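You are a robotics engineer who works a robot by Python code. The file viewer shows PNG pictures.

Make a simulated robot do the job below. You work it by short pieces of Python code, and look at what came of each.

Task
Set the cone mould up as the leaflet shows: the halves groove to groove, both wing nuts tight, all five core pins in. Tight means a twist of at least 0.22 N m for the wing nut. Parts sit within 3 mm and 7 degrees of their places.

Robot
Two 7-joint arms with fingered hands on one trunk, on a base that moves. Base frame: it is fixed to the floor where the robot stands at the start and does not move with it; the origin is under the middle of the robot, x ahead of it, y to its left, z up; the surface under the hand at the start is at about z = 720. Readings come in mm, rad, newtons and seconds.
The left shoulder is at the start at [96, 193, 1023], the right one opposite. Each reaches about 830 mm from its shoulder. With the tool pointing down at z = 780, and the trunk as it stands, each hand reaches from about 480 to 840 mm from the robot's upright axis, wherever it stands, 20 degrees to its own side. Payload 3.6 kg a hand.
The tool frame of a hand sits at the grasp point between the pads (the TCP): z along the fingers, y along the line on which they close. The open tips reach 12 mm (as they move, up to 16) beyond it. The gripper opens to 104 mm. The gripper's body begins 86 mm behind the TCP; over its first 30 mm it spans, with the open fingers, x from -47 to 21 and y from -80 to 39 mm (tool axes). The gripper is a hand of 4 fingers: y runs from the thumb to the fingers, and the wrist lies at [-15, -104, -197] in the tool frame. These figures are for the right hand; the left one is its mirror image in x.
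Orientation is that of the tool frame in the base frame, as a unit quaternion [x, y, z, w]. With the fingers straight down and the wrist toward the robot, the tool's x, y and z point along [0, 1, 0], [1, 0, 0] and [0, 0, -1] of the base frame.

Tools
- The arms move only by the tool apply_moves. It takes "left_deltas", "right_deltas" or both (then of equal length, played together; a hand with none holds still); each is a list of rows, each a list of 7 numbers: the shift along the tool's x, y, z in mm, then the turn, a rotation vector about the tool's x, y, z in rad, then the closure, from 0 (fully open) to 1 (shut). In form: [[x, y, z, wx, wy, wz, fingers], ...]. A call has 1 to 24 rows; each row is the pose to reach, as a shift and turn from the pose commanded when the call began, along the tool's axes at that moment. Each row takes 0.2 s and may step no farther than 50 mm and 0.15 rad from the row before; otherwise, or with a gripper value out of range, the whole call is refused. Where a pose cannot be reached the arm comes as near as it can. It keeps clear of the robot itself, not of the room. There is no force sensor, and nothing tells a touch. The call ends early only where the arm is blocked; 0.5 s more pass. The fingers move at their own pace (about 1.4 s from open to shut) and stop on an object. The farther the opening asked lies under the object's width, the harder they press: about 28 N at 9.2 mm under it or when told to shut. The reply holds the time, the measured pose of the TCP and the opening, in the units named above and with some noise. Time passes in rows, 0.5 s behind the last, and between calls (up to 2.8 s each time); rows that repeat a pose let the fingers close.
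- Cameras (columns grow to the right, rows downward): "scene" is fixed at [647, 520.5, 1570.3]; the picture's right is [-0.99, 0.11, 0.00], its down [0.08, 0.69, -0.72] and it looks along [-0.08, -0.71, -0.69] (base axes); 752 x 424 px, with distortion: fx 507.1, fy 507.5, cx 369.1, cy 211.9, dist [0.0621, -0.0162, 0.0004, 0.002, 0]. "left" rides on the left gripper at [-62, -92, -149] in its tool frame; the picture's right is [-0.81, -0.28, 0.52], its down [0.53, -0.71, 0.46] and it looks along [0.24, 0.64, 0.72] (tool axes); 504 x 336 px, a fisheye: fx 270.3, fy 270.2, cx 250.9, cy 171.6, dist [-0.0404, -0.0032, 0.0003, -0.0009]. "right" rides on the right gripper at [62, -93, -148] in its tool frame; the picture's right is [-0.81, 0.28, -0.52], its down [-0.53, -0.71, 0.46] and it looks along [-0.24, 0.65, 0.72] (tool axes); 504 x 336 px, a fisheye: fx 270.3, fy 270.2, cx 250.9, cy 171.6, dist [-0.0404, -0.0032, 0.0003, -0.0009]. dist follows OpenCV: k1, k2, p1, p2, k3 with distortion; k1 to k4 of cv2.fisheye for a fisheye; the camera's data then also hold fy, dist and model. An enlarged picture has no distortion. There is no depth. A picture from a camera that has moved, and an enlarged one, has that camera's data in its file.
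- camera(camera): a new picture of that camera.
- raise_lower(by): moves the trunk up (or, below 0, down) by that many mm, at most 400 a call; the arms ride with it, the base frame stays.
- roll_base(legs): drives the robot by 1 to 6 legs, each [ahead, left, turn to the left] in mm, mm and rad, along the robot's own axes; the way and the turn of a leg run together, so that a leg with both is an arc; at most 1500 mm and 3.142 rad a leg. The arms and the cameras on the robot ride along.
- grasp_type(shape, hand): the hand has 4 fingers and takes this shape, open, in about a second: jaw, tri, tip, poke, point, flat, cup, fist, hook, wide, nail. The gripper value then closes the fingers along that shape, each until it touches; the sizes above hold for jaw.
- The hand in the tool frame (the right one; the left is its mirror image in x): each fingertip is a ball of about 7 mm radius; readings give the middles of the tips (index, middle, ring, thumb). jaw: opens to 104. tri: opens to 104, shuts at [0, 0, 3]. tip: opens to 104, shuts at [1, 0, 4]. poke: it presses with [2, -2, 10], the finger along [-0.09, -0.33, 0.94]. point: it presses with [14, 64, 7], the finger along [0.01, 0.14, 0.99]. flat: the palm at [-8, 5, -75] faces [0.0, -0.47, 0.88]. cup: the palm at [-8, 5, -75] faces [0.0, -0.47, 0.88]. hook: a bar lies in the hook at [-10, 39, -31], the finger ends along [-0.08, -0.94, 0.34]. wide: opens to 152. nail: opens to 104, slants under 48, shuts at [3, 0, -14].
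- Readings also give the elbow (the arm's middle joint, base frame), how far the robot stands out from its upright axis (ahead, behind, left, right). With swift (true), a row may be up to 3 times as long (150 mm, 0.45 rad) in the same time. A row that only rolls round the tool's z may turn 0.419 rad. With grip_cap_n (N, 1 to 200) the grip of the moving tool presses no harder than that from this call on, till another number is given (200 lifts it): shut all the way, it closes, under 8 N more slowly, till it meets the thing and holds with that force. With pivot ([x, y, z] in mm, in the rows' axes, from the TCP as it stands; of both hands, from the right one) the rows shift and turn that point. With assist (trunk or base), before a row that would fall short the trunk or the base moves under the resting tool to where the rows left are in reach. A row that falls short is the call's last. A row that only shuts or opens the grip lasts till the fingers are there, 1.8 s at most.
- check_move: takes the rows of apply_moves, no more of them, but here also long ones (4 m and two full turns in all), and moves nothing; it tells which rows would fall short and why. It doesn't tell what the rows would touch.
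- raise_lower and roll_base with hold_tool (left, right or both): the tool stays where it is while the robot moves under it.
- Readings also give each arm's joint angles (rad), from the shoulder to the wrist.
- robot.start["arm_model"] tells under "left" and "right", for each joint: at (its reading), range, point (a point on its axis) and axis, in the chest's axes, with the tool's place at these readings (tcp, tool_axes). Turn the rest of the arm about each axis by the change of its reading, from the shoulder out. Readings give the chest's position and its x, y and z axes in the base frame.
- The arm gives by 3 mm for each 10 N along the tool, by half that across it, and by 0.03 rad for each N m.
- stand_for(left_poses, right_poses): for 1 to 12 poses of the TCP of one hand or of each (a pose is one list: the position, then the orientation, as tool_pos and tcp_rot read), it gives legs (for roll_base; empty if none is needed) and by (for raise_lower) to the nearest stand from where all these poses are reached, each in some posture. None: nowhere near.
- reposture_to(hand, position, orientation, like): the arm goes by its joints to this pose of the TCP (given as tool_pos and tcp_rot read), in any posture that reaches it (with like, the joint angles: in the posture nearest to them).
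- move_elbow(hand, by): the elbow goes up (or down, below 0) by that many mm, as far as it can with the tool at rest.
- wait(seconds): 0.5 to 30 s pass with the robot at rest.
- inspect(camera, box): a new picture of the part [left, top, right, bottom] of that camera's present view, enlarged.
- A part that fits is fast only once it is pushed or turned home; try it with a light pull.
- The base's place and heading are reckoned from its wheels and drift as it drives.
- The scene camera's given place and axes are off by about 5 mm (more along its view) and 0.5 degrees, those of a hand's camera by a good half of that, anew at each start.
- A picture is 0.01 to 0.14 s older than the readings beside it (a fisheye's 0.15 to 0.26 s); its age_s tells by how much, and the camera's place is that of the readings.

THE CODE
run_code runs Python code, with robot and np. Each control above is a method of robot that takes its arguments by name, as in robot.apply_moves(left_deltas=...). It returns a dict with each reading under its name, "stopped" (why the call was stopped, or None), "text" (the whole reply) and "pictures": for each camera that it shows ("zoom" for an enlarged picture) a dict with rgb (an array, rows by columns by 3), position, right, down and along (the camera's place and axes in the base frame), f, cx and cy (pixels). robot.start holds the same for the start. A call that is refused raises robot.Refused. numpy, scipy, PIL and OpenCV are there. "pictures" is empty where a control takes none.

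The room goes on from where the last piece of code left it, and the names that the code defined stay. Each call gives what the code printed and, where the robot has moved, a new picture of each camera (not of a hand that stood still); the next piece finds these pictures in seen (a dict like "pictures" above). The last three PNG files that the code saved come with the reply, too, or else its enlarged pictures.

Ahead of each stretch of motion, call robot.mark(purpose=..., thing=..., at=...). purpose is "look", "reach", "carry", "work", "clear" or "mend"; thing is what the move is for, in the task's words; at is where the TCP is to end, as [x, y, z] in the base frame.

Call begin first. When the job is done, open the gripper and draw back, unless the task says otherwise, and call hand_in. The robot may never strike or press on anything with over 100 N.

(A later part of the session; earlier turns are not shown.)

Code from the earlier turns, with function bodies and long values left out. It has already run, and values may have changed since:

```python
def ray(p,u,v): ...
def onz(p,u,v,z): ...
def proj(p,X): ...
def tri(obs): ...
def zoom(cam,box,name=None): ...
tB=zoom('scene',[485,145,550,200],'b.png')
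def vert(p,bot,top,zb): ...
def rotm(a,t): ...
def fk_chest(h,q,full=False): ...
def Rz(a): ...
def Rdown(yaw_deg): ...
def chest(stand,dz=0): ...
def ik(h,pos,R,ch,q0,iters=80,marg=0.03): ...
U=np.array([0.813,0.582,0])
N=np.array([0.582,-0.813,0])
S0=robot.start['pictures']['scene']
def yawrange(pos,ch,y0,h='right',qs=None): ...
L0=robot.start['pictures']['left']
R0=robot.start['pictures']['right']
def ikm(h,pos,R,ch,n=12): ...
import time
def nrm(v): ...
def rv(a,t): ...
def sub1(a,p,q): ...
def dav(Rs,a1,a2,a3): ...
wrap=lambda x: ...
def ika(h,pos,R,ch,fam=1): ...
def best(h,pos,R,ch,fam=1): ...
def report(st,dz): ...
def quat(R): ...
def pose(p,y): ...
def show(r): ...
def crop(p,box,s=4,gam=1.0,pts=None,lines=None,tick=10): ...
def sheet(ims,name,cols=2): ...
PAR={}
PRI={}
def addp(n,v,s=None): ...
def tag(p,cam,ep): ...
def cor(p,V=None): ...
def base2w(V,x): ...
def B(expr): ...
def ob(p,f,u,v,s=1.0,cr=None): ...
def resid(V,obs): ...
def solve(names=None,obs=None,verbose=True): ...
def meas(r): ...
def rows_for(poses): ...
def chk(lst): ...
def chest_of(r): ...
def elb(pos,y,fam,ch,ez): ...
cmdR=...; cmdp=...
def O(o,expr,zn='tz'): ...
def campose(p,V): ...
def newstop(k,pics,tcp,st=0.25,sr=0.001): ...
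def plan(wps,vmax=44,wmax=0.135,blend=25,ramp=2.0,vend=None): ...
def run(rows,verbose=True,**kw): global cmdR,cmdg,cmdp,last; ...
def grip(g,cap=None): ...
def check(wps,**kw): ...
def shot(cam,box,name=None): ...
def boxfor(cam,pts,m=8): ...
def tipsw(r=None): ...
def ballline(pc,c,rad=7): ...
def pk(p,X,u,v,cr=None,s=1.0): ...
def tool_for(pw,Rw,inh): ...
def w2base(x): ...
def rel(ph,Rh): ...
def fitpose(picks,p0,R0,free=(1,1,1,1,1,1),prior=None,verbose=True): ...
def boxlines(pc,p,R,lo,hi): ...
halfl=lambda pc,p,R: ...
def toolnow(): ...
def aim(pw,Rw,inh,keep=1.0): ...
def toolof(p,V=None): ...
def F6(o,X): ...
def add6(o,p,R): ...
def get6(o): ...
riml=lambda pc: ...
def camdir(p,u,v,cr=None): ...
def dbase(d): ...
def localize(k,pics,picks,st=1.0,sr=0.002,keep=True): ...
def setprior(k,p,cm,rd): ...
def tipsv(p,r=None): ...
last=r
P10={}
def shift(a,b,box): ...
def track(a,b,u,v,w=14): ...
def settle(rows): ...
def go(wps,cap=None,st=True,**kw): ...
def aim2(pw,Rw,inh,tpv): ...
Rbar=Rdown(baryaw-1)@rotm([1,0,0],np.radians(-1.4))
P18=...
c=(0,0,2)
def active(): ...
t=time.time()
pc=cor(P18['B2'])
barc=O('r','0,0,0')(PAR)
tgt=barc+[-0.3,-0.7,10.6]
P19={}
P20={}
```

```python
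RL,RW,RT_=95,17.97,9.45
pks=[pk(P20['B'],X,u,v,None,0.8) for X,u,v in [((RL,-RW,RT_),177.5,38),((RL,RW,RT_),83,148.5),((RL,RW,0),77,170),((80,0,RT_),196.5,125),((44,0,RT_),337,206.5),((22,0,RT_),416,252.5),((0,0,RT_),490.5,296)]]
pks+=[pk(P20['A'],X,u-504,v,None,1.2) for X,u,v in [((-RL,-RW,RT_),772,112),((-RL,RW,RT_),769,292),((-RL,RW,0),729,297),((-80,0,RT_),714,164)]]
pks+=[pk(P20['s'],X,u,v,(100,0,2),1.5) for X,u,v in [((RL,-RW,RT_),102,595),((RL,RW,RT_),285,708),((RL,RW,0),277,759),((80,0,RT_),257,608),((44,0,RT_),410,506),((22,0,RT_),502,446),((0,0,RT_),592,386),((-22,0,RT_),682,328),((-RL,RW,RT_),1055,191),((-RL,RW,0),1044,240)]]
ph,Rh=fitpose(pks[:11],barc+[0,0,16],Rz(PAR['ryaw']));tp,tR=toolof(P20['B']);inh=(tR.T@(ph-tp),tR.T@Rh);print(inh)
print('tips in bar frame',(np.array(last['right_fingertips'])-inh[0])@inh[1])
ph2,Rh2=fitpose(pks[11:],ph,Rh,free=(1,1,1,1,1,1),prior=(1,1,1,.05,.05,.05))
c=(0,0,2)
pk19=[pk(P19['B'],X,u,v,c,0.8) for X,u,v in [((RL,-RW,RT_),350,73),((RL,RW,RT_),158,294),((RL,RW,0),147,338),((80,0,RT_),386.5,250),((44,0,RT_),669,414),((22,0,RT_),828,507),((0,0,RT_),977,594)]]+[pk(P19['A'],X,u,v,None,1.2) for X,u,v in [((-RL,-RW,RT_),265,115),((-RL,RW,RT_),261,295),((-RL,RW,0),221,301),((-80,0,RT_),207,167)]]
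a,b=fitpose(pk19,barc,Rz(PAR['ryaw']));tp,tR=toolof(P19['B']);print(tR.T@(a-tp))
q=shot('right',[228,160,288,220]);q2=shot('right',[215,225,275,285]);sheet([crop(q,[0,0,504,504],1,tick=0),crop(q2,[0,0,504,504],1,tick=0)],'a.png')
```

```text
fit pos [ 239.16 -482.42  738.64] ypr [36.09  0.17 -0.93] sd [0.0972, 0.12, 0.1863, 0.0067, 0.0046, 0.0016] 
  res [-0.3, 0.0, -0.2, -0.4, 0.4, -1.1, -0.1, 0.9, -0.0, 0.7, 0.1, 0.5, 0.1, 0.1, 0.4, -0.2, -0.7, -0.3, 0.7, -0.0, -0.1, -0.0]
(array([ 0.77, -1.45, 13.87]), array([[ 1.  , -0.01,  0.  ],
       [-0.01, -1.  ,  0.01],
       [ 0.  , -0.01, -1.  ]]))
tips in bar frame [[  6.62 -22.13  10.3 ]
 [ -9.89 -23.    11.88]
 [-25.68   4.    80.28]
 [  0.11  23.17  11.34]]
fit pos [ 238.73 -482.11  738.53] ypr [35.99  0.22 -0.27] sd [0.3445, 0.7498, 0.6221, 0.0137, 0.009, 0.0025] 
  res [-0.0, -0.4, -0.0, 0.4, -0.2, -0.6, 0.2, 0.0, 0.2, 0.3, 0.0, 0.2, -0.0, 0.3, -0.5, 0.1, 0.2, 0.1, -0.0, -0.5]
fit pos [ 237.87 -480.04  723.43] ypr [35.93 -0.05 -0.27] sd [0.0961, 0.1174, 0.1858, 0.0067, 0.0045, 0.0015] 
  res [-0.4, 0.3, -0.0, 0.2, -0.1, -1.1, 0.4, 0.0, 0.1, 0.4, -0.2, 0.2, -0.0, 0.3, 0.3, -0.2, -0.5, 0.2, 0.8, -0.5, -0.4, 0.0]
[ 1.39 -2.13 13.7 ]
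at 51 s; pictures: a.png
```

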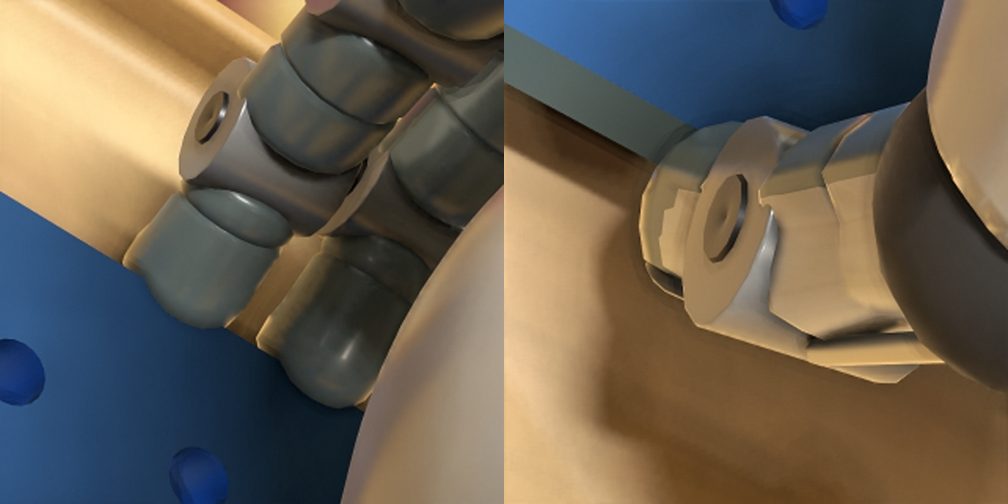

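```python
dzc=2.3
for cam,p in (('scene',S0),('left',L0),('right',R0)):
    v=np.array([p['right'][2],p['down'][2],p['along'][2]])*dzc
    for i in range(3): PAR[f'{cam}_t{i}']+=v[i];PRI[f'{cam}_t{i}']+=v[i]
PAR['bz']+=dzc;PAR['tz']+=dzc
ph,Rh=fitpose(pks[:11],ph,Rh,verbose=False);tp,tR=toolof(P20['B']);inh=(tR.T@(ph-tp),tR.T@Rh);print(inh[0],PAR['bz'],PAR['tz'])
Rb=Rz(PAR['byaw'])
pT,RT=tool_for(base2w(PAR,(0,0,75)),Rb,inh);print(pT)
wps=[(cmdp+[0,0,60],cmdR,1),([470,-250,845],RT,1),(pT+[-6,-6,26],RT,1),(pT,RT,1)]
rows=settle(plan(wps,blend=36,vend=3.5,vmax=40,ramp=3));print(len(rows))
for p,R,g in rows[-8:]: print(w2base(p+R@inh[0]))
t=robot.check_move(right_deltas=rows_for(rows))['text'];print(t)
if t.startswith('every'):
    robot.mark(purpose='carry',thing='blue clamp bar',at=pT.tolist())
    r=run(rows)
    P21={}
    P21['B']=shot('right',[105,125,245,265]);P21['A']=shot('right',[275,230,375,330]);P21['s']=shot('scene',[250,290,365,385])
    crop(P21['B'],[0,0,504,504],2,gam=0.7).save('a.png');crop(P21['A'],[0,0,504,504],2,gam=0.6).save('b.png');crop(P21['s'],[60,0,700,421],2,gam=0.7).save('c.png')
```

```text
[ 0.77 -1.45 11.57] 734.5999574408231 725.0041947968538
[702.29   0.85 821.18]
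23
[-148.97  -30.33  100.06]
[-110.68  -22.45  100.32]
[-72.39 -14.56 100.57]
[-34.49  -6.77 100.28]
[-11.47  -2.13  92.75]
[-2.67 -0.48 80.49]
[-0.11 -0.02 75.22]
[ 0.  0. 75.]
every row is in reach
right fingertips at the last pose, as now bent (base frame): [[721.0, -12.0, 817.0], [708.0, -22.0, 818.0], [679.0, -10.0, 887.0], [689.0, 21.0, 818.0]]
t 55.4 pos [703.7   1.6 820.5] err [ 1.41  0.75 -0.68] rot err [-0.0045, -0.0025, 0.0007] open 30.7 g 1
  tips [[7.7, 20.7, 3.8], [-8.8, 21.8, 2.2], [-24.8, -4.3, -66.5], [0.6, -24.5, 2.3]] q [1.855, 0.874, -1.585, 2.004, 0.756, -1.789, 2.091] elbow [489.8, -168.5, 1062.8] chest z 1128.7
at 55 s; pictures: scene, right, a.png, b.png, c.png
```

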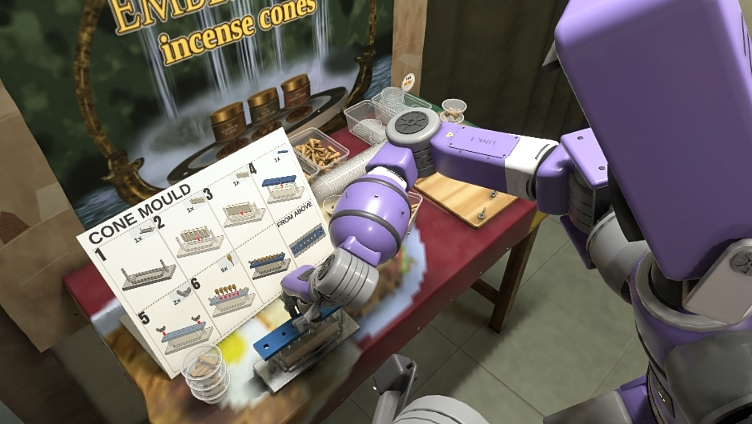

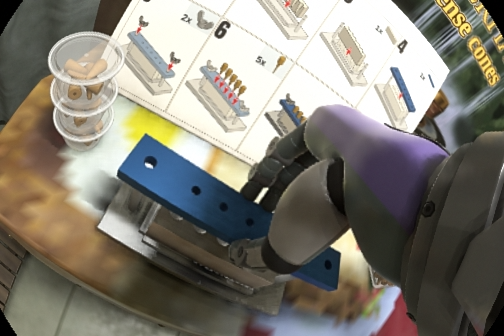

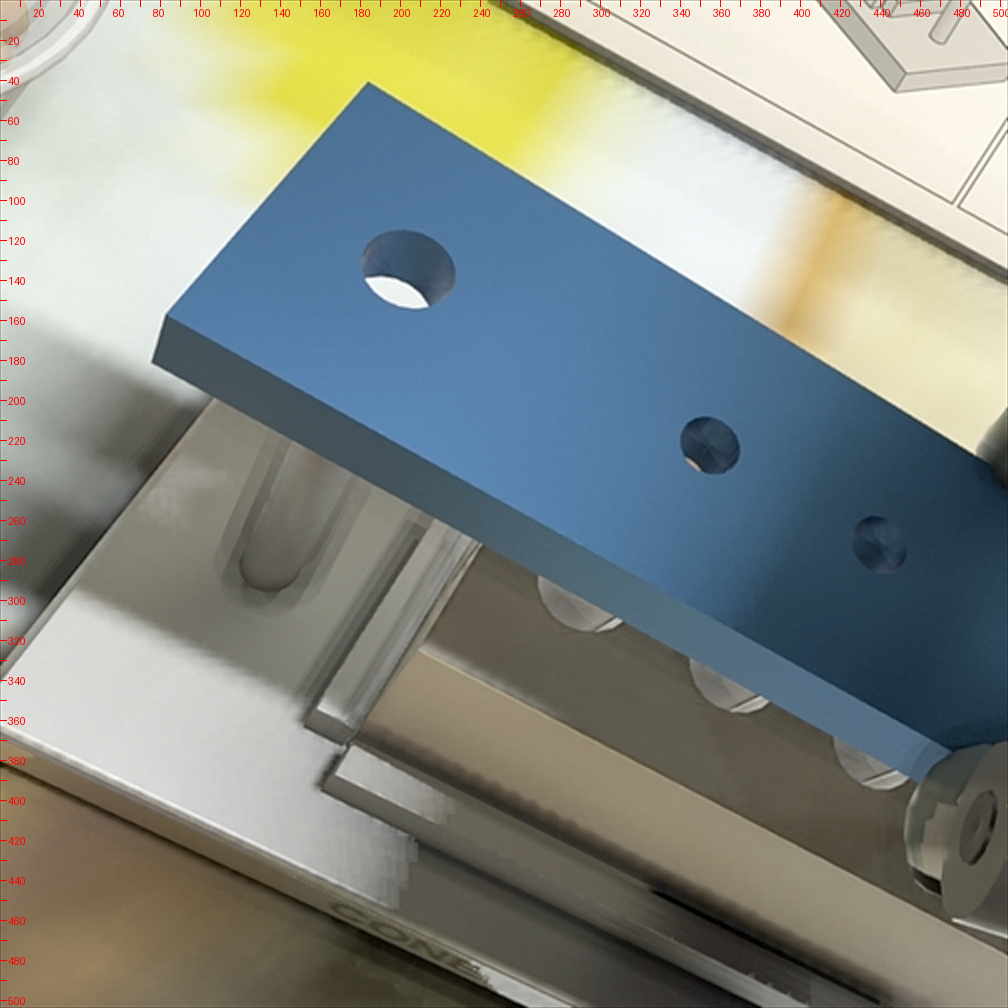

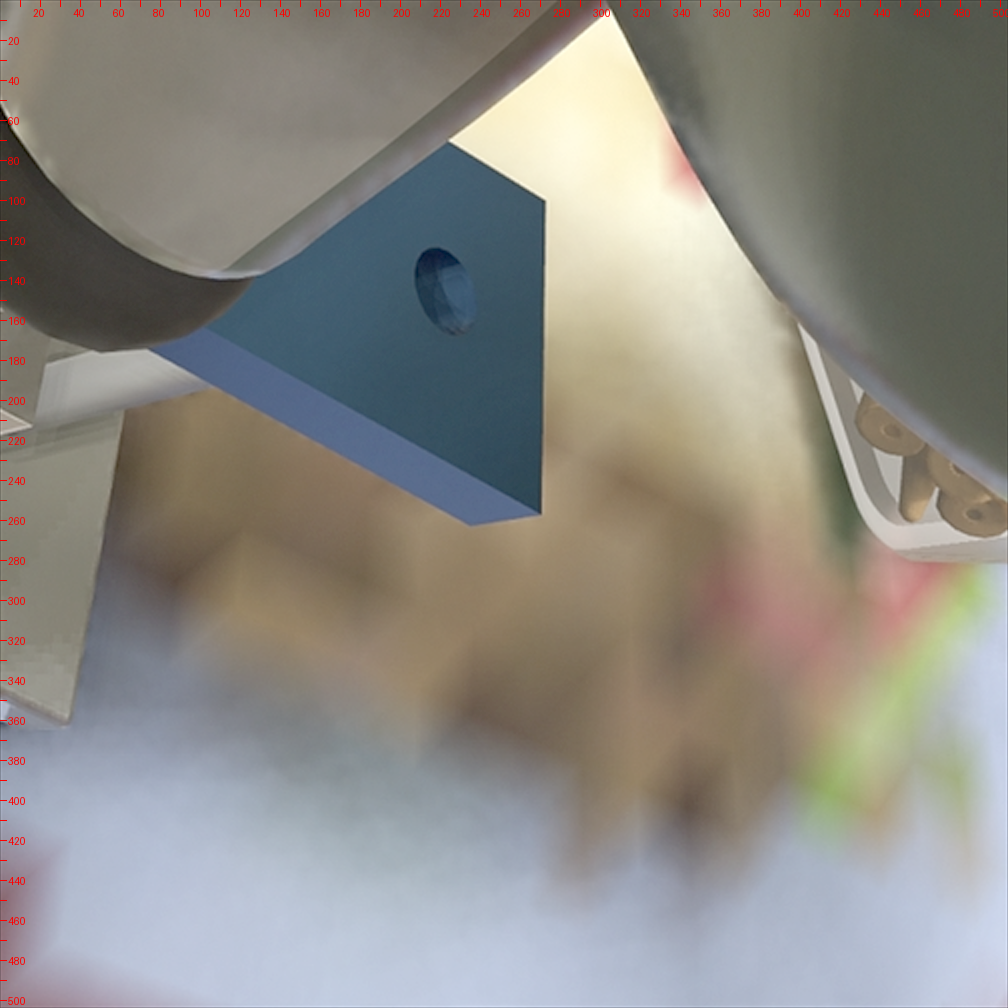

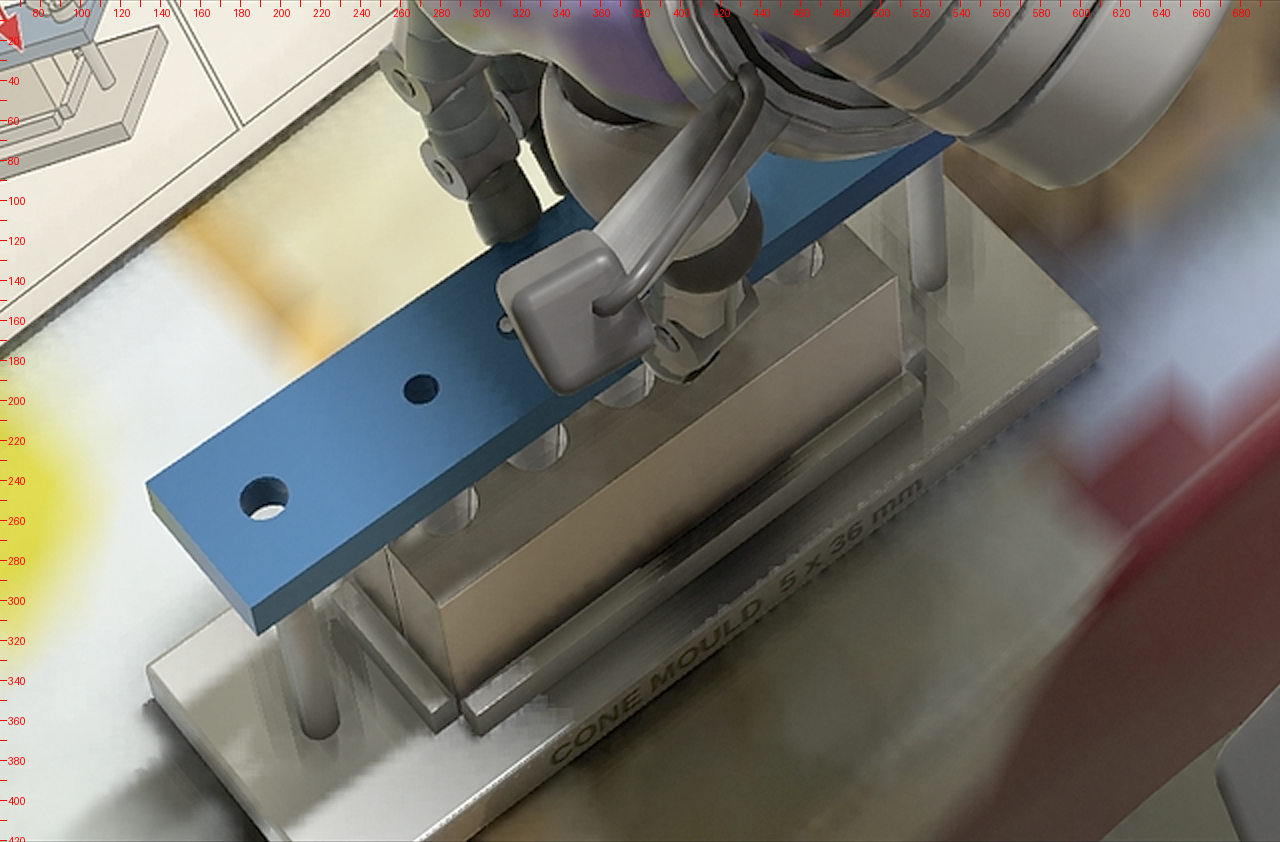

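```python
P21['M']=shot('right',[235,255,305,325]);P21['sB']=shot('scene',[248,325,308,375])
c=(0,0,2)
localize('k21',P21.values(),[(P21['B'],B(e),u,v,1.0,c) for e,u,v in [('sp,0,0',270,563),('pl+rt,sl,0',304,724),('pl+rt,sl,rh',318,708),('ll,pw+rt,0',320,790),('ll,pw+rt,rh',335,772),('pl,sl,0',344,745)]]+[(P21['B'],B('58.2,18.4,41.1'),422,646,2,c),(P21['A'],B('-57.8,18.4,41.1'),34,426,2,c),(P21['A'],B('-bl-0.3,bw+0.3,-0.3'),70,723,3,c)],keep=False)
print('vis-cmd',toolof(P21['B'],PAR)[0]-cmdp)
pks=[pk(P21['B'],X,u,v,c,1.0) for X,u,v in [((RL,-RW,RT_),368,81),((RL,RW,RT_),165,315),((RL,RW,0),152,362),((80,0,RT_),408.5,269),((44,0,RT_),710,445),((22,0,RT_),879,545)]]
pks+=[pk(P21['A'],X,u,v,c,1.2) for X,u,v in [((-RL,-RW,RT_),546,201),((-RL,RW,RT_),542,514),((-RL,RW,0),471,526),((-80,0,RT_),446,291)]]
pks+=[pk(P21['s'],X,u,v,(60,0,2),0.5) for X,u,v in [((RL,-RW,RT_),146,483),((RL,RW,RT_),252,610),((RL,RW,0),258,636),((80,0,RT_),264,498),((44,0,RT_),421,389)]]
ph,Rh=fitpose(pks,base2w(PAR,(0,0,75)),Rb);rel(ph,Rh)
print([w2base(ph+Rh@X) for X in [(80,0,0),(-80,0,0)]])
tp,tR=toolof(P21['B'],PAR);inh=(tR.T@(ph-tp),tR.T@Rh);print(inh[0])
pm=cor(P21['M']);crop(P21['M'],[0,0,504,504],2,gam=0.7,pts=[proj(pm,B(e)(PAR))[0] for e in ['-ll,pw+rt,rh','-ll,pw+rt,0','-pl-rt,sl,rh','-57.8,18.4,41.1']]).save('a.png')
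ps=cor(P21['s']);print([ (proj(ps,B(e)(PAR))[0]-[60,0])*2+.5 for e in ['pl+rt,sl,0','ll,pw+rt,0','-ll,pw+rt,0']])
```

```text
k21_t0=-0.8068(0.22) k21_t1=2.604(0.25) k21_t2=-0.2207(0.59) k21_r0=-0.0003609(0.002) k21_r1=0.0004561(0.0019) k21_r2=0.0001637(0.0017)
rms 0.7038336160802585
vis-cmd [-0.43  0.48 -0.75]
fit pos [702.12   2.91 808.45] ypr [35.48 -0.35  0.32] sd [0.0699, 0.1255, 0.178, 0.006, 0.0043, 0.0012] 
  res [-0.0, 0.0, 0.1, -0.2, -0.0, -0.8, 0.3, -0.1, -0.0, 0.2, 0.0, -0.1, 0.3, -0.3, -0.6, 0.2, 0.9, -0.6, -0.3, -0.1, -0.4, -0.4, -0.9, -0.6, -0.2, 0.2, 1.2, 0.7, 1.5, 1.2]
in base frame [ 0.25  0.46 73.85] ypr [-0.14 -0.35  0.32]
[array([80.25,  0.26, 74.33]), array([-79.75,   0.65,  73.37])]
[ 1.1  -1.33 11.96]
[array([435.88, 734.67]), array([480.81, 737.11]), array([923.08, 406.07])]
at 55 s; pictures: a.png
```

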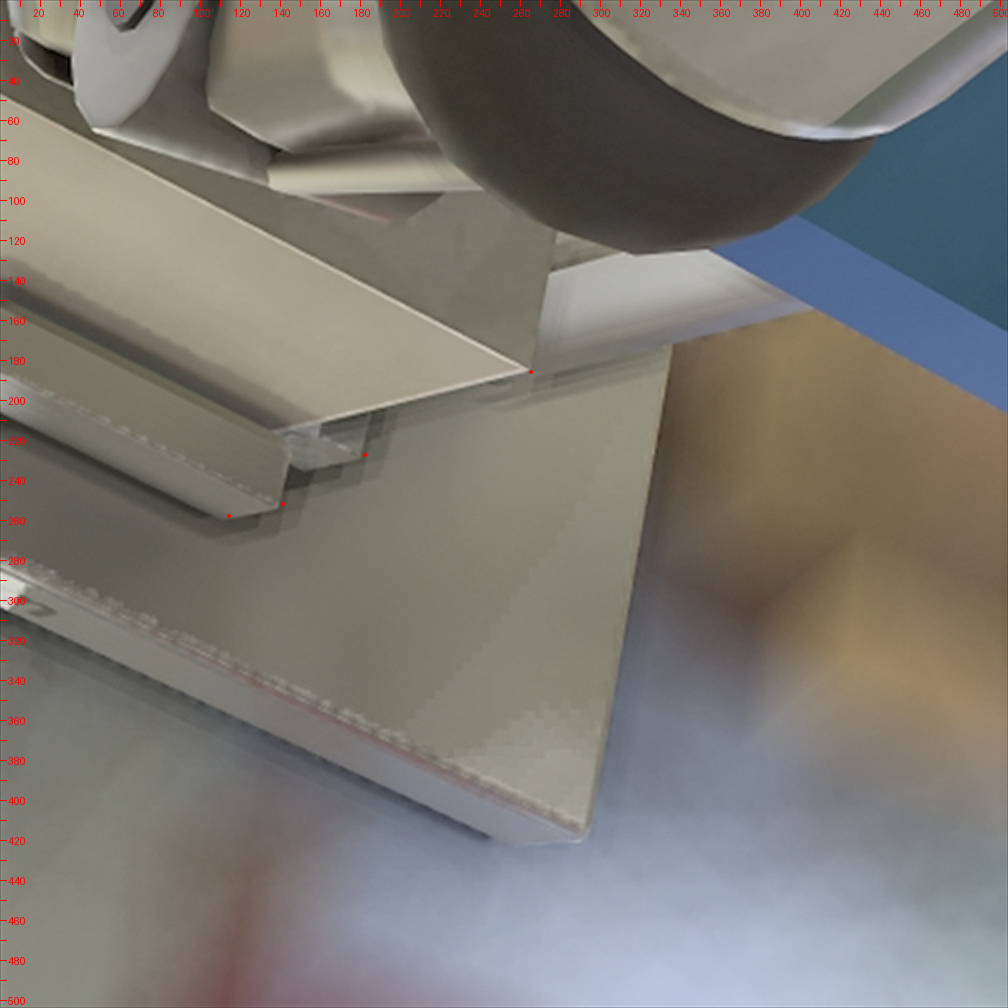

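```python
tpv=toolof(P21['B'],PAR)
a1=aim2(base2w(PAR,(0,0,69)),Rb,inh,tpv);a2=aim2(base2w(PAR,(0,0,57)),Rb,inh,tpv)
robot.mark(purpose='carry',thing='blue clamp bar',at=(a2[0]-[0,0,16]).tolist())
r=go([(*a1,1),(*a2,1)],vmax=3.5,blend=2,wmax=0.02)
P22={}
P22['B']=shot('right',[105,125,245,265]);P22['A']=shot('right',[275,230,375,330]);P22['s']=shot('scene',[250,290,365,385])
sheet([crop(P22[k],[0,0,504,504],1,gam=0.7,tick=0) for k in 'BA'],'a.png');crop(P22['s'],[60,0,700,421],2,gam=0.7).save('c.png')
```

```text
t 57.3 pos [703.3   1.3 804.4] err [1.05 0.73 0.28] rot err [0.0017, -0.0002, -0.0012] open 31.5 g 1
  tips [[7.7, 20.7, 3.8], [-8.8, 21.8, 2.2], [-24.8, -4.3, -66.5], [0.6, -24.5, 2.3]] q [1.822, 0.86, -1.599, 1.979, 0.721, -1.77, 2.1] elbow [487.4, -165.2, 1050.7] chest z 1128.7
at 57 s; pictures: scene, right, a.png, c.png
```

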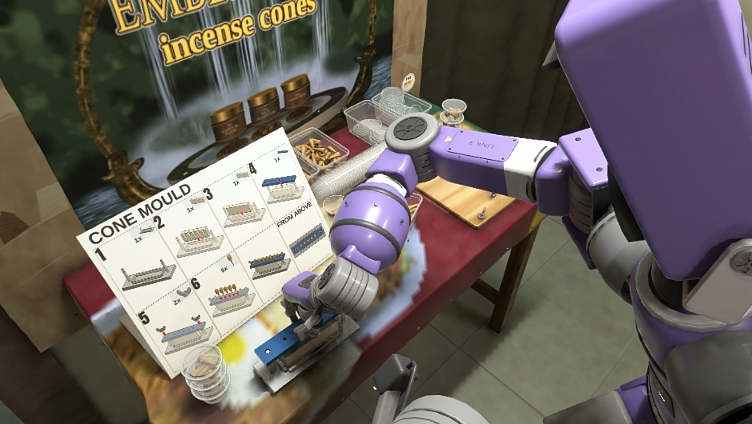

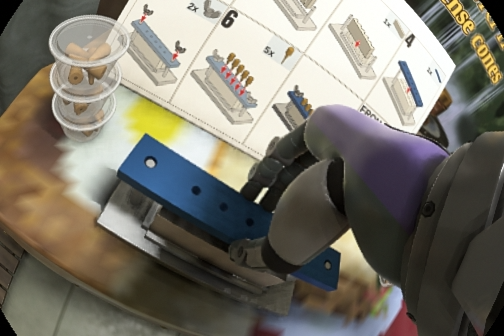

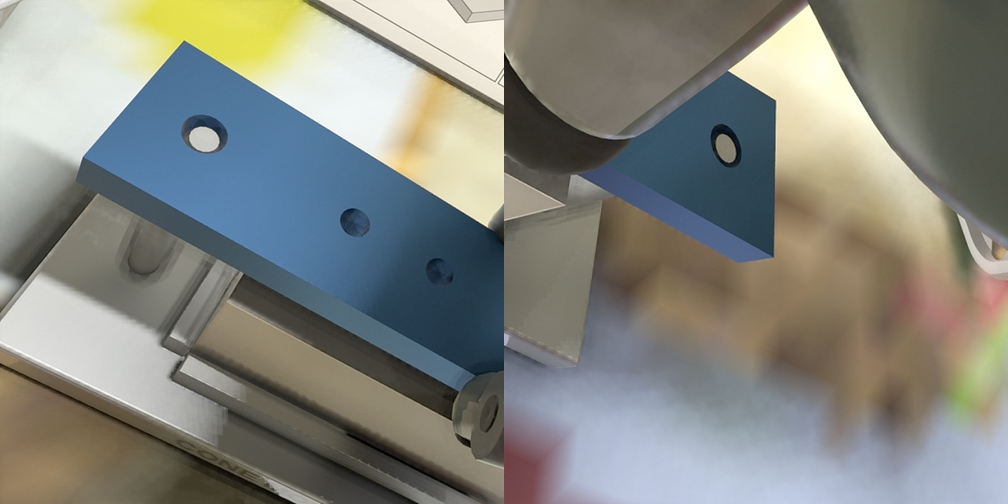

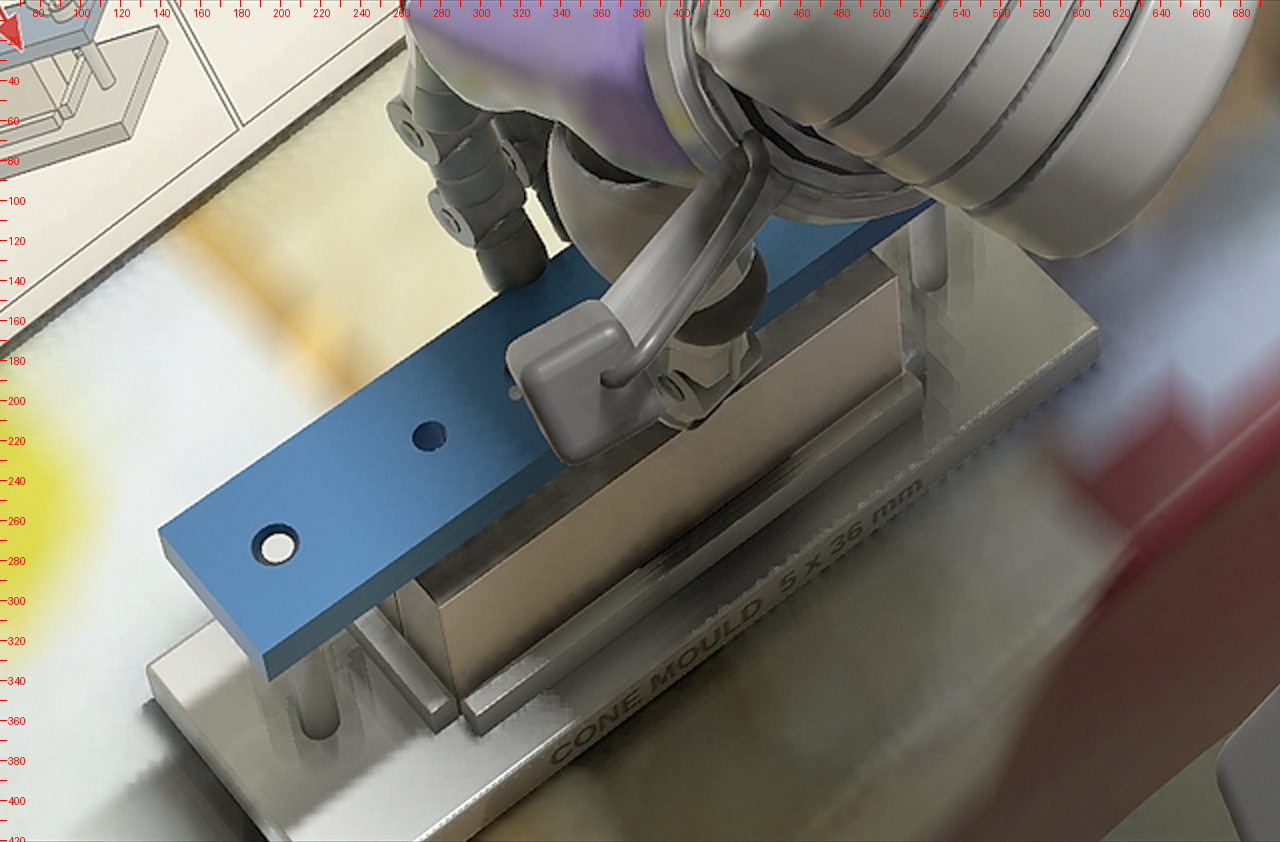

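```python
tgt=cmdp+[0,0,-17.2]
robot.mark(purpose='carry',thing='blue clamp bar',at=tgt.tolist())
r=go([(tgt,cmdR,1)],vmax=5,st=False)
robot.mark(purpose='clear',thing='blue clamp bar',at=tgt.tolist())
r=grip(0.5)
P23={}
P23['B']=shot('right',[105,125,245,265]);P23['A']=shot('right',[275,230,375,330]);P23['s']=shot('scene',[250,290,365,385])
sheet([crop(P23[k],[0,0,504,504],1,gam=0.7,tick=0) for k in 'BA'],'a.png')
CH=chest_of(last)
n1=O('n1','0,0,0')(PAR);n2=O('n2','0,0,0')(PAR);print(n1,n2,np.degrees([PAR['n1yaw'],PAR['n2yaw']]))
def bestany(pos,y,fam):
    r_=ika('right',pos,Rdown(y),CH,fam)
    if r_ is None: return '--'
    Q,E,mg=r_;W=np.array(pos)+Rdown(y)@[-15,-104,-197];S=CH[0]+CH[1]@[20,-192.6,0]
    k=(np.cross(W-S,E-S)[:,2]<0)&(E[:,2]>880)&(Q[:,1]>0)
    if not k.any(): return '--'
    i=np.argmax(np.where(k,mg,-1));return '%s E%s m%.2f'%(Q[i],np.round(E[i]),mg[i])
for nm,p,ys in (('n1',n1,(47,-43,-133)),('n2',n2,(51.6,-38.4,-128.4))):
    for y in ys: print(nm,y,bestany(p+[0,0,16],y,-1),'|',bestany(p+[0,0,16],y,1))
# nut outline and tray rim
pc=cor(P10['n']);Rn=Rz(PAR['n2yaw'])
for uv,off in [((196,318),2),((240,393),2),((279,385),2),((283,329),2),((232,284),2),((270,70),2),((308,71),2)]:
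    o,d=ray(pc,*uv);ol=Rn.T@(o-n2);dl=Rn.T@d;s=np.sign(ol[1])*off;print(uv,ol+dl*(s-ol[1])/dl[1])
pc=cor(P18['n1'])
print('hub',[np.linalg.norm(onz(pc,*uv,PAR['tz']+PAR['nh'])[:2]-n1[:2]) for uv in [(305,138),(277,279),(298,163),(284,252)]],'wing t',np.linalg.norm(onz(pc,175,160,PAR['tz']+19)-onz(pc,163,202,PAR['tz']+19)))
crop(P18['sn'],[200,200,560,421],3).save('b.png');crop(P10['n'],[100,40,504,440],2).save('c.png')
```

```text
t 58.8 pos [703.2   1.4 789. ] err [0.95 0.83 2.08] rot err [0.0029, -0.004, -0.003] open 31.5 g 1
  tips [[7.7, 20.7, 3.8], [-8.8, 21.8, 2.2], [-24.8, -4.3, -66.5], [0.6, -24.5, 2.3]] q [1.791, 0.852, -1.609, 1.96, 0.689, -1.745, 2.112] elbow [490.7, -160.7, 1044.6] chest z 1128.8
t 60.2 pos [703.1   2.5 786. ] err [ 0.85  1.93 -0.92] rot err [0.0017, -0.0002, -0.0012] open 52.1 g 0.5
  tips [[8.5, 33.0, 4.1], [-9.0, 32.8, 2.3], [-24.3, -7.5, -56.0], [-0.1, -33.8, 2.8]] q [1.787, 0.852, -1.609, 1.957, 0.688, -1.742, 2.11] elbow [488.1, -162.0, 1040.2] chest z 1128.7
[ 232.79 -380.91  725.  ] [ 282.66 -307.47  725.  ] [46.97 51.62]
n1 47 [-0.68  0.87  1.    0.98  2.13 -1.53 -2.16] E[ 106. -206. 1043.] m0.47 | [-0.68  0.87  1.    0.98 -1.02  1.53  0.99] E[ 106. -206. 1043.] m0.47
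n1 -43 [-0.46  0.26  1.3   1.75  1.24 -0.95 -0.38] E[ 26. -58. 955.] m0.66 | [-0.13  0.2   1.52  1.75 -2.1   1.27  2.61] E[ 83. -43. 885.] m0.39
n1 -133 [-0.68  0.63  0.96  1.93  0.55 -1.55  1.98] E[  54. -156. 1023.] m0.46 | [ 0.72  2.   -1.61  1.93 -2.22  0.7  -0.23] E[ 254. -246. 1221.] m0.56
n2 51.6 [-0.62  0.69  1.07  1.47  1.92 -1.48 -1.88] E[  71. -170. 1019.] m0.53 | [ 0.88  1.91 -1.9   1.47  0.37  1.02  0.28] E[ 239. -254. 1188.] m0.66
n2 -38.4 [-0.22  0.07  1.34  2.05  1.01 -1.19 -0.36] E[ 59.  -1. 893.] m0.47 | [ 1.1   2.1  -2.15  2.05  2.02  0.63 -0.07] E[ 188. -232. 1227.] m0.42
n2 -128.4 [ 1.76  2.09 -2.12  2.19  0.75 -1.33  2.67] E[ 142. -234. 1152.] m0.33 | [ 0.24  2.04 -1.15  2.19 -2.36  0.81  0.12] E[ 320. -240. 1226.] m0.33
(196, 318) [11.46 -2.    2.72]
(240, 393) [19.63 -2.   12.95]
(279, 385) [18.64 -2.   19.83]
(283, 329) [12.7  -2.   19.52]
(232, 284) [ 7.6  -2.    9.02]
(270, 70) [-18.61  -2.    11.57]
(308, 71) [-17.71  -2.    19.25]
hub [np.float64(7.905619813625641), np.float64(7.874467244488919), np.float64(4.98494219063614), np.float64(5.0061040321162205)] wing t 4.294490872962442
at 60 s; pictures: scene, right, a.png, b.png, c.png
```

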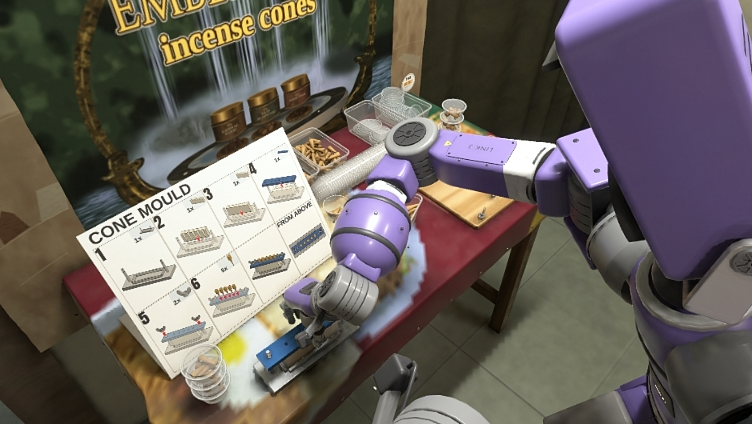

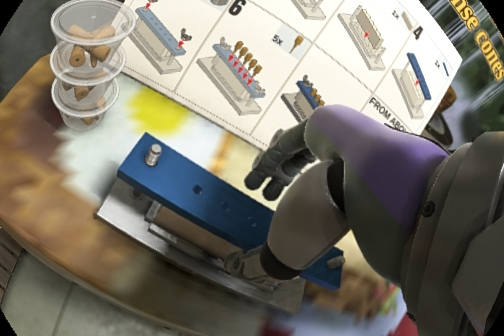

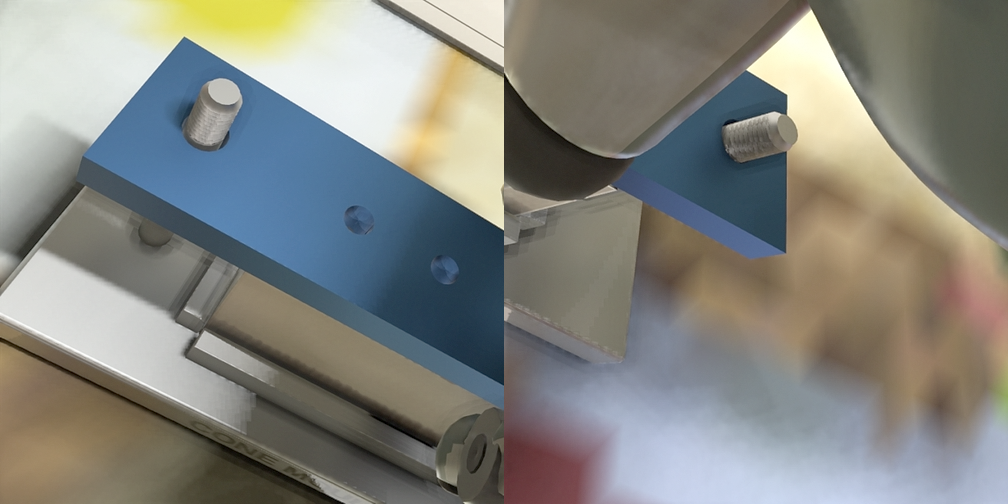

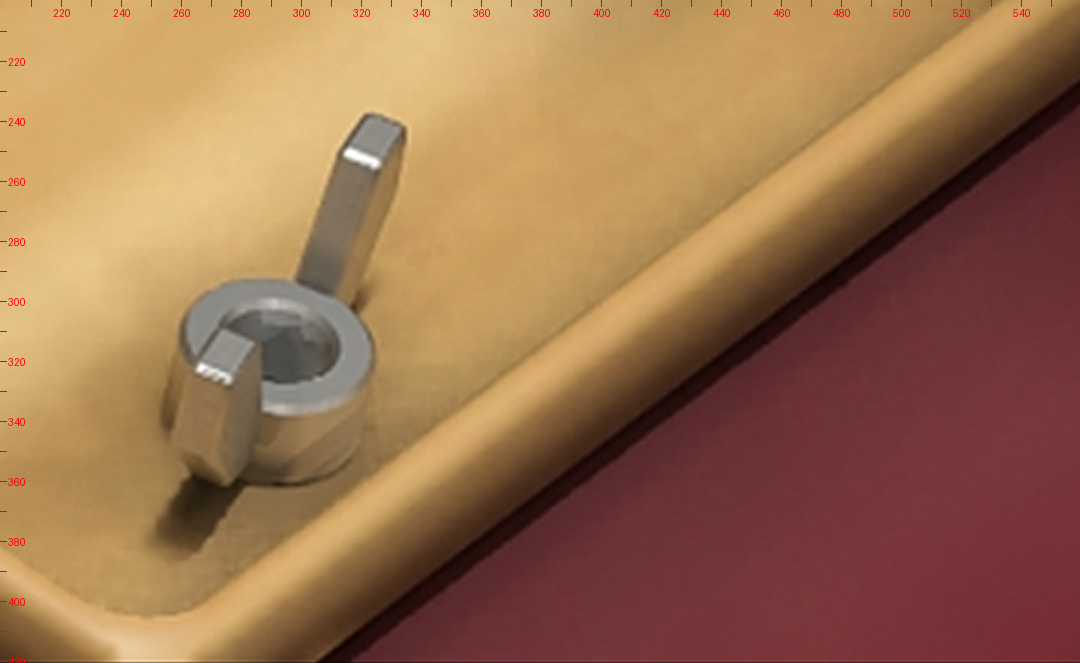

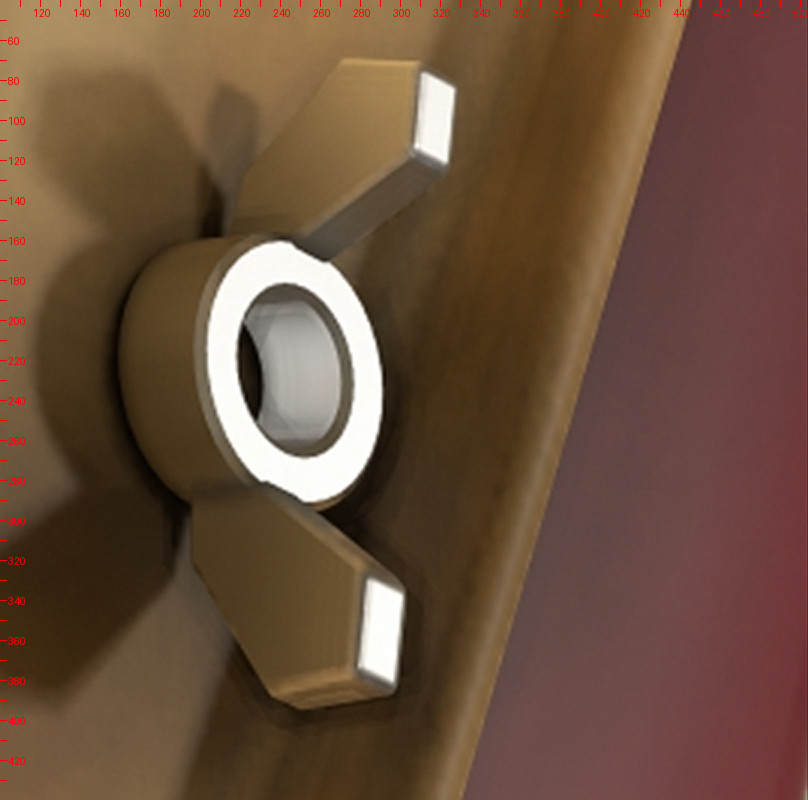

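```python
ps=cor(P18['sn'])
for uv in [(350,368),(500,245),(250,408),(205,390)]:
    for h in (8,12):
        X=onz(ps,*uv,PAR['tz']+h);print(uv,h,'du,dn from nut2',(X-n2)@U,(X-n2)@N)
pn=cor(P18['n2']);
for uv in [(250,420),(450,465)]:
    for h in (8,12):
        X=onz(pn,*uv,PAR['tz']+h);print('right',uv,h,(X-n2)@U,(X-n2)@N)
sA=B('-sp,0,hs')(PAR);sB=B('sp,0,hs')(PAR);print(sA,sB)
def chk(lst):
    r=robot.check_move(right_deltas=rows_for([(np.array(p,float),Rdown(y),0.5) for p,y in lst]));print(r['text'].split('\n')[0])
up=np.array([0,0,1.])
seq=[(cmdp+45*up,-54),([560,-130,840],-20),([400,-270,835],15),(n1+70*up,47),(n1+18*up,47),(n1+80*up,47),([440,-230,845],70),(sA+40*up,100),(sA+18*up,100)]+[(sA+15*up,y) for y in (60,20,-20,-60,-80,-100,-120)]
chk(seq)
seq=[(cmdp+45*up,-54),([560,-130,840],-20),([400,-270,835],15),(n2+70*up,52),(n2+18*up,52),(n2+80*up,52),([480,-180,845],70),(sB+40*up,100),(sB+18*up,100)]+[(sB+15*up,y) for y in (60,20,-20,-60,-80,-100,-120)]
chk(seq)
```

```text
(350, 368) 8 du,dn from nut2 4.293216938191356 -21.260873134180645
(350, 368) 12 du,dn from nut2 8.007261792551125 -23.367314813808008
(500, 245) 8 du,dn from nut2 -58.00014299012401 -18.61383693039035
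(500, 245) 12 du,dn from nut2 -53.99070138594167 -20.732830925259172
(250, 408) 8 du,dn from nut2 33.05861293847127 -13.93983207338675
(250, 408) 12 du,dn from nut2 36.63625152905562 -16.080990322118254
(205, 390) 8 du,dn from nut2 36.38681259205153 -2.8427037476836263
(205, 390) 12 du,dn from nut2 39.9486687724151 -5.036484870563458
right (250, 420) 8 -30.89400764119962 -12.734031863686463
right (250, 420) 12 -31.771301153024794 -12.069966966119367
right (450, 465) 8 -58.55723509271549 -11.553983185919705
right (450, 465) 12 -58.81161506122644 -10.916490325344277
[637.14 -44.21 800.25] [767.22  48.99 800.25]
right hand would fall short: row 16 (row 16: joint 2, 7 at its end (1 is at the shoulder); short by 2.0 mm and 0.122 rad; another posture of the arm reaches the last pose; with assist the robot looks for a place from which the rows are in reach)
right hand would fall short: row 12, 13, 14, 15, 16 (row 12: joint 5, 7 at its end (1 is at the shoulder); short by 1.0 mm and 0.576 rad; another posture of the arm reaches the last pose; with assist the robot looks for a place from which the rows are in reach)
at 60 s; pictures: scene
```

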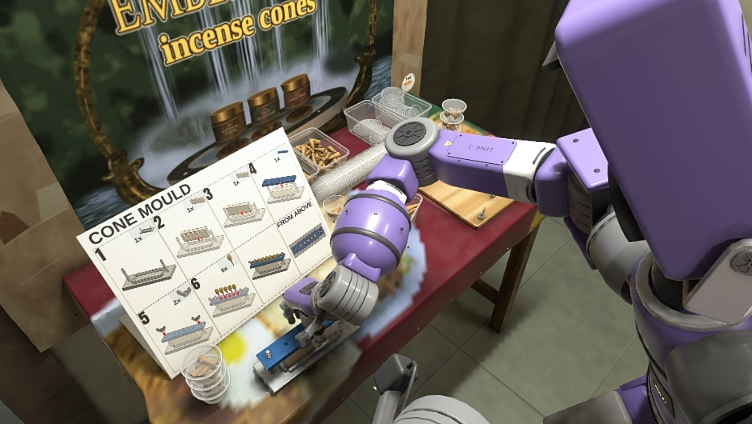

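```python
robot.mark(purpose='clear',thing='blue clamp bar',at=(cmdp+[-15,-15,50]).tolist())
r=go([(cmdp+[0,0,30],Rdown(-54),0.4),(cmdp+[-22,-24,52],Rdown(-53),0.1)],st=False,blend=20)
robot.mark(purpose='reach',thing='first wing nut',at=(n1+[0,0,5]).tolist())
r=robot.grasp_type(shape='nail',hand='right');last=r;cmdg=0.0;show(r)
yawn1=np.degrees(PAR['n1yaw'])-90
wps=[([470,-215,835],-48,0.45),(n1+[22,18,95],yawn1,0.74),(n1+[2,2,52],yawn1,0.74)]
rows=settle(plan(wps,blend=36));print(len(rows));t=robot.check_move(right_deltas=rows_for(rows))['text'];print(t)
if t.startswith('every'):
    r=run(rows)
    P24={}
    P24['r']=shot('right',[170,150,320,300]);P24['s']=shot('scene',[462,140,532,210]);P24['m']=shot('scene',[250,290,365,385])
    crop(P24['r'],[0,0,504,504],2).save('a.png');crop(P24['s'],[100,0,650,421],2,gam=0.7).save('b.png');crop(P24['m'],[60,0,700,421],2).save('c.png')
```

```text
t 61.5 pos [679.2 -22.1 839.9] err [-1.05  1.33  0.98] rot err [0.0006, 0.0044, -0.0004] open 93.4 g 0.1
  tips [[9.2, 52.6, 3.9], [-9.0, 52.5, 3.9], [-24.3, -7.5, -56.0], [-0.4, -54.9, 3.1]] q [1.871, 1.007, -1.56, 2.124, 0.782, -1.775, 2.03] elbow [458.5, -193.0, 1074.2] chest z 1129.2
t 62.4 stopped None
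R pos [679.3, -22.1, 839.9] yaw -53.02 z-axis [-0.0044, 0.0006, -1.0] open 95.3 nail
tips [[0.5, 56.4, 3.0], [-8.7, -4.4, -42.9], [-24.3, -7.5, -56.0], [0.4, -59.2, 2.1]]
q [1.873, 1.005, -1.56, 2.122, 0.782, -1.777, 2.032] elbow [458.5, -193.0, 1074.2]
chest [251.7, 242.6, 1129.2] [0.8524, 0.007, -0.5229] base [191.7, 241.1, 0.012]
17
right hand would fall short: row 7 (row 7: joint 4 at its end (1 is at the shoulder); short by 42.0 mm and 0.017 rad; another posture of the arm reaches the last pose; with assist the robot looks for a place from which the rows are in reach)
right fingertips at the last pose, as now bent (base frame): [[276.0, -417.0, 774.0], [226.0, -383.0, 824.0], [213.0, -392.0, 833.0], [192.0, -338.0, 776.0]]
at 63 s; pictures: scene, right
```

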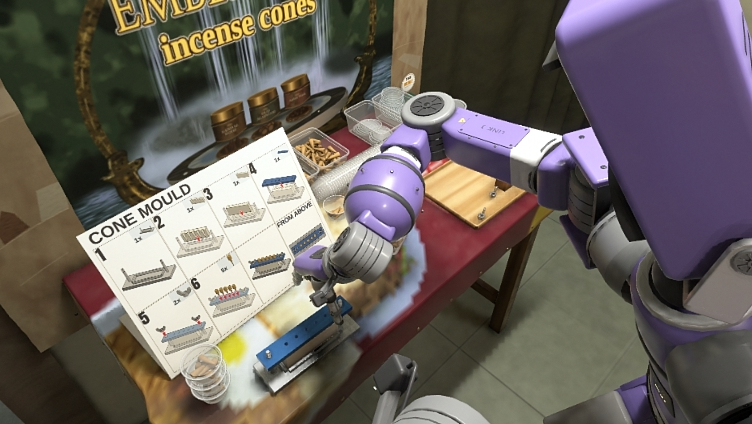

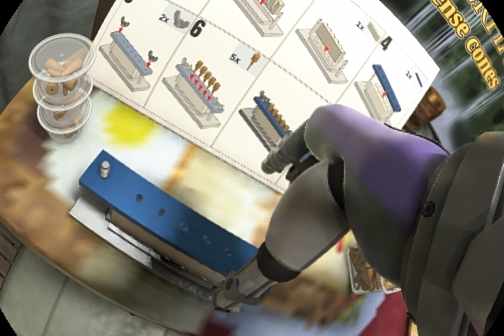

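```python
seq=[([520,-265,835],-46),(n1+[25,8,95],yawn1),(n1+5*up,yawn1),(n1+80*up,yawn1),([490,-290,845],20),(sA+40*up,90),(sA+8*up,100)]+[(sA+5*up,y) for y in (60,20,-20,-60,-80,-100)]
chk(seq)
wps=[([520,-265,835],-46,0.45),(n1+[25,8,95],yawn1,0.74),(n1+[2,2,52],yawn1,0.74)]
rows=settle(plan(wps,blend=36));print(len(rows));t=robot.check_move(right_deltas=rows_for(rows))['text'];print(t)
if t.startswith('every'):
    r=run(rows)
    P24={}
    P24['r']=shot('right',[170,150,320,300]);P24['s']=shot('scene',[462,140,532,210]);P24['m']=shot('scene',[250,290,365,385])
    crop(P24['r'],[0,0,504,504],2).save('a.png');crop(P24['s'],[100,0,650,421],2,gam=0.7).save('b.png');crop(P24['m'],[60,0,700,421],2).save('c.png')
```

```text
every row is in reach
17
every row is in reach
right fingertips at the last pose, as now bent (base frame): [[276.0, -417.0, 774.0], [226.0, -383.0, 824.0], [213.0, -392.0, 833.0], [192.0, -338.0, 776.0]]
t 69.3 pos [ 234.9 -377.8  775.6] err [ 0.11  1.11 -1.4 ] rot err [-0.0037, -0.0016, -0.0035] open 27.7 g 0.74
  tips [[2.1, 21.1, -13.1], [-9.0, -3.7, -47.7], [-25.0, -7.4, -55.4], [2.6, -21.2, -14.4]] q [1.649, 2.457, -2.201, 1.826, 0.702, 0.091, 1.025] elbow [64.1, -170.0, 1203.5] chest z 1127.7
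at 69 s; pictures: scene, right, a.png, b.png, c.png
```

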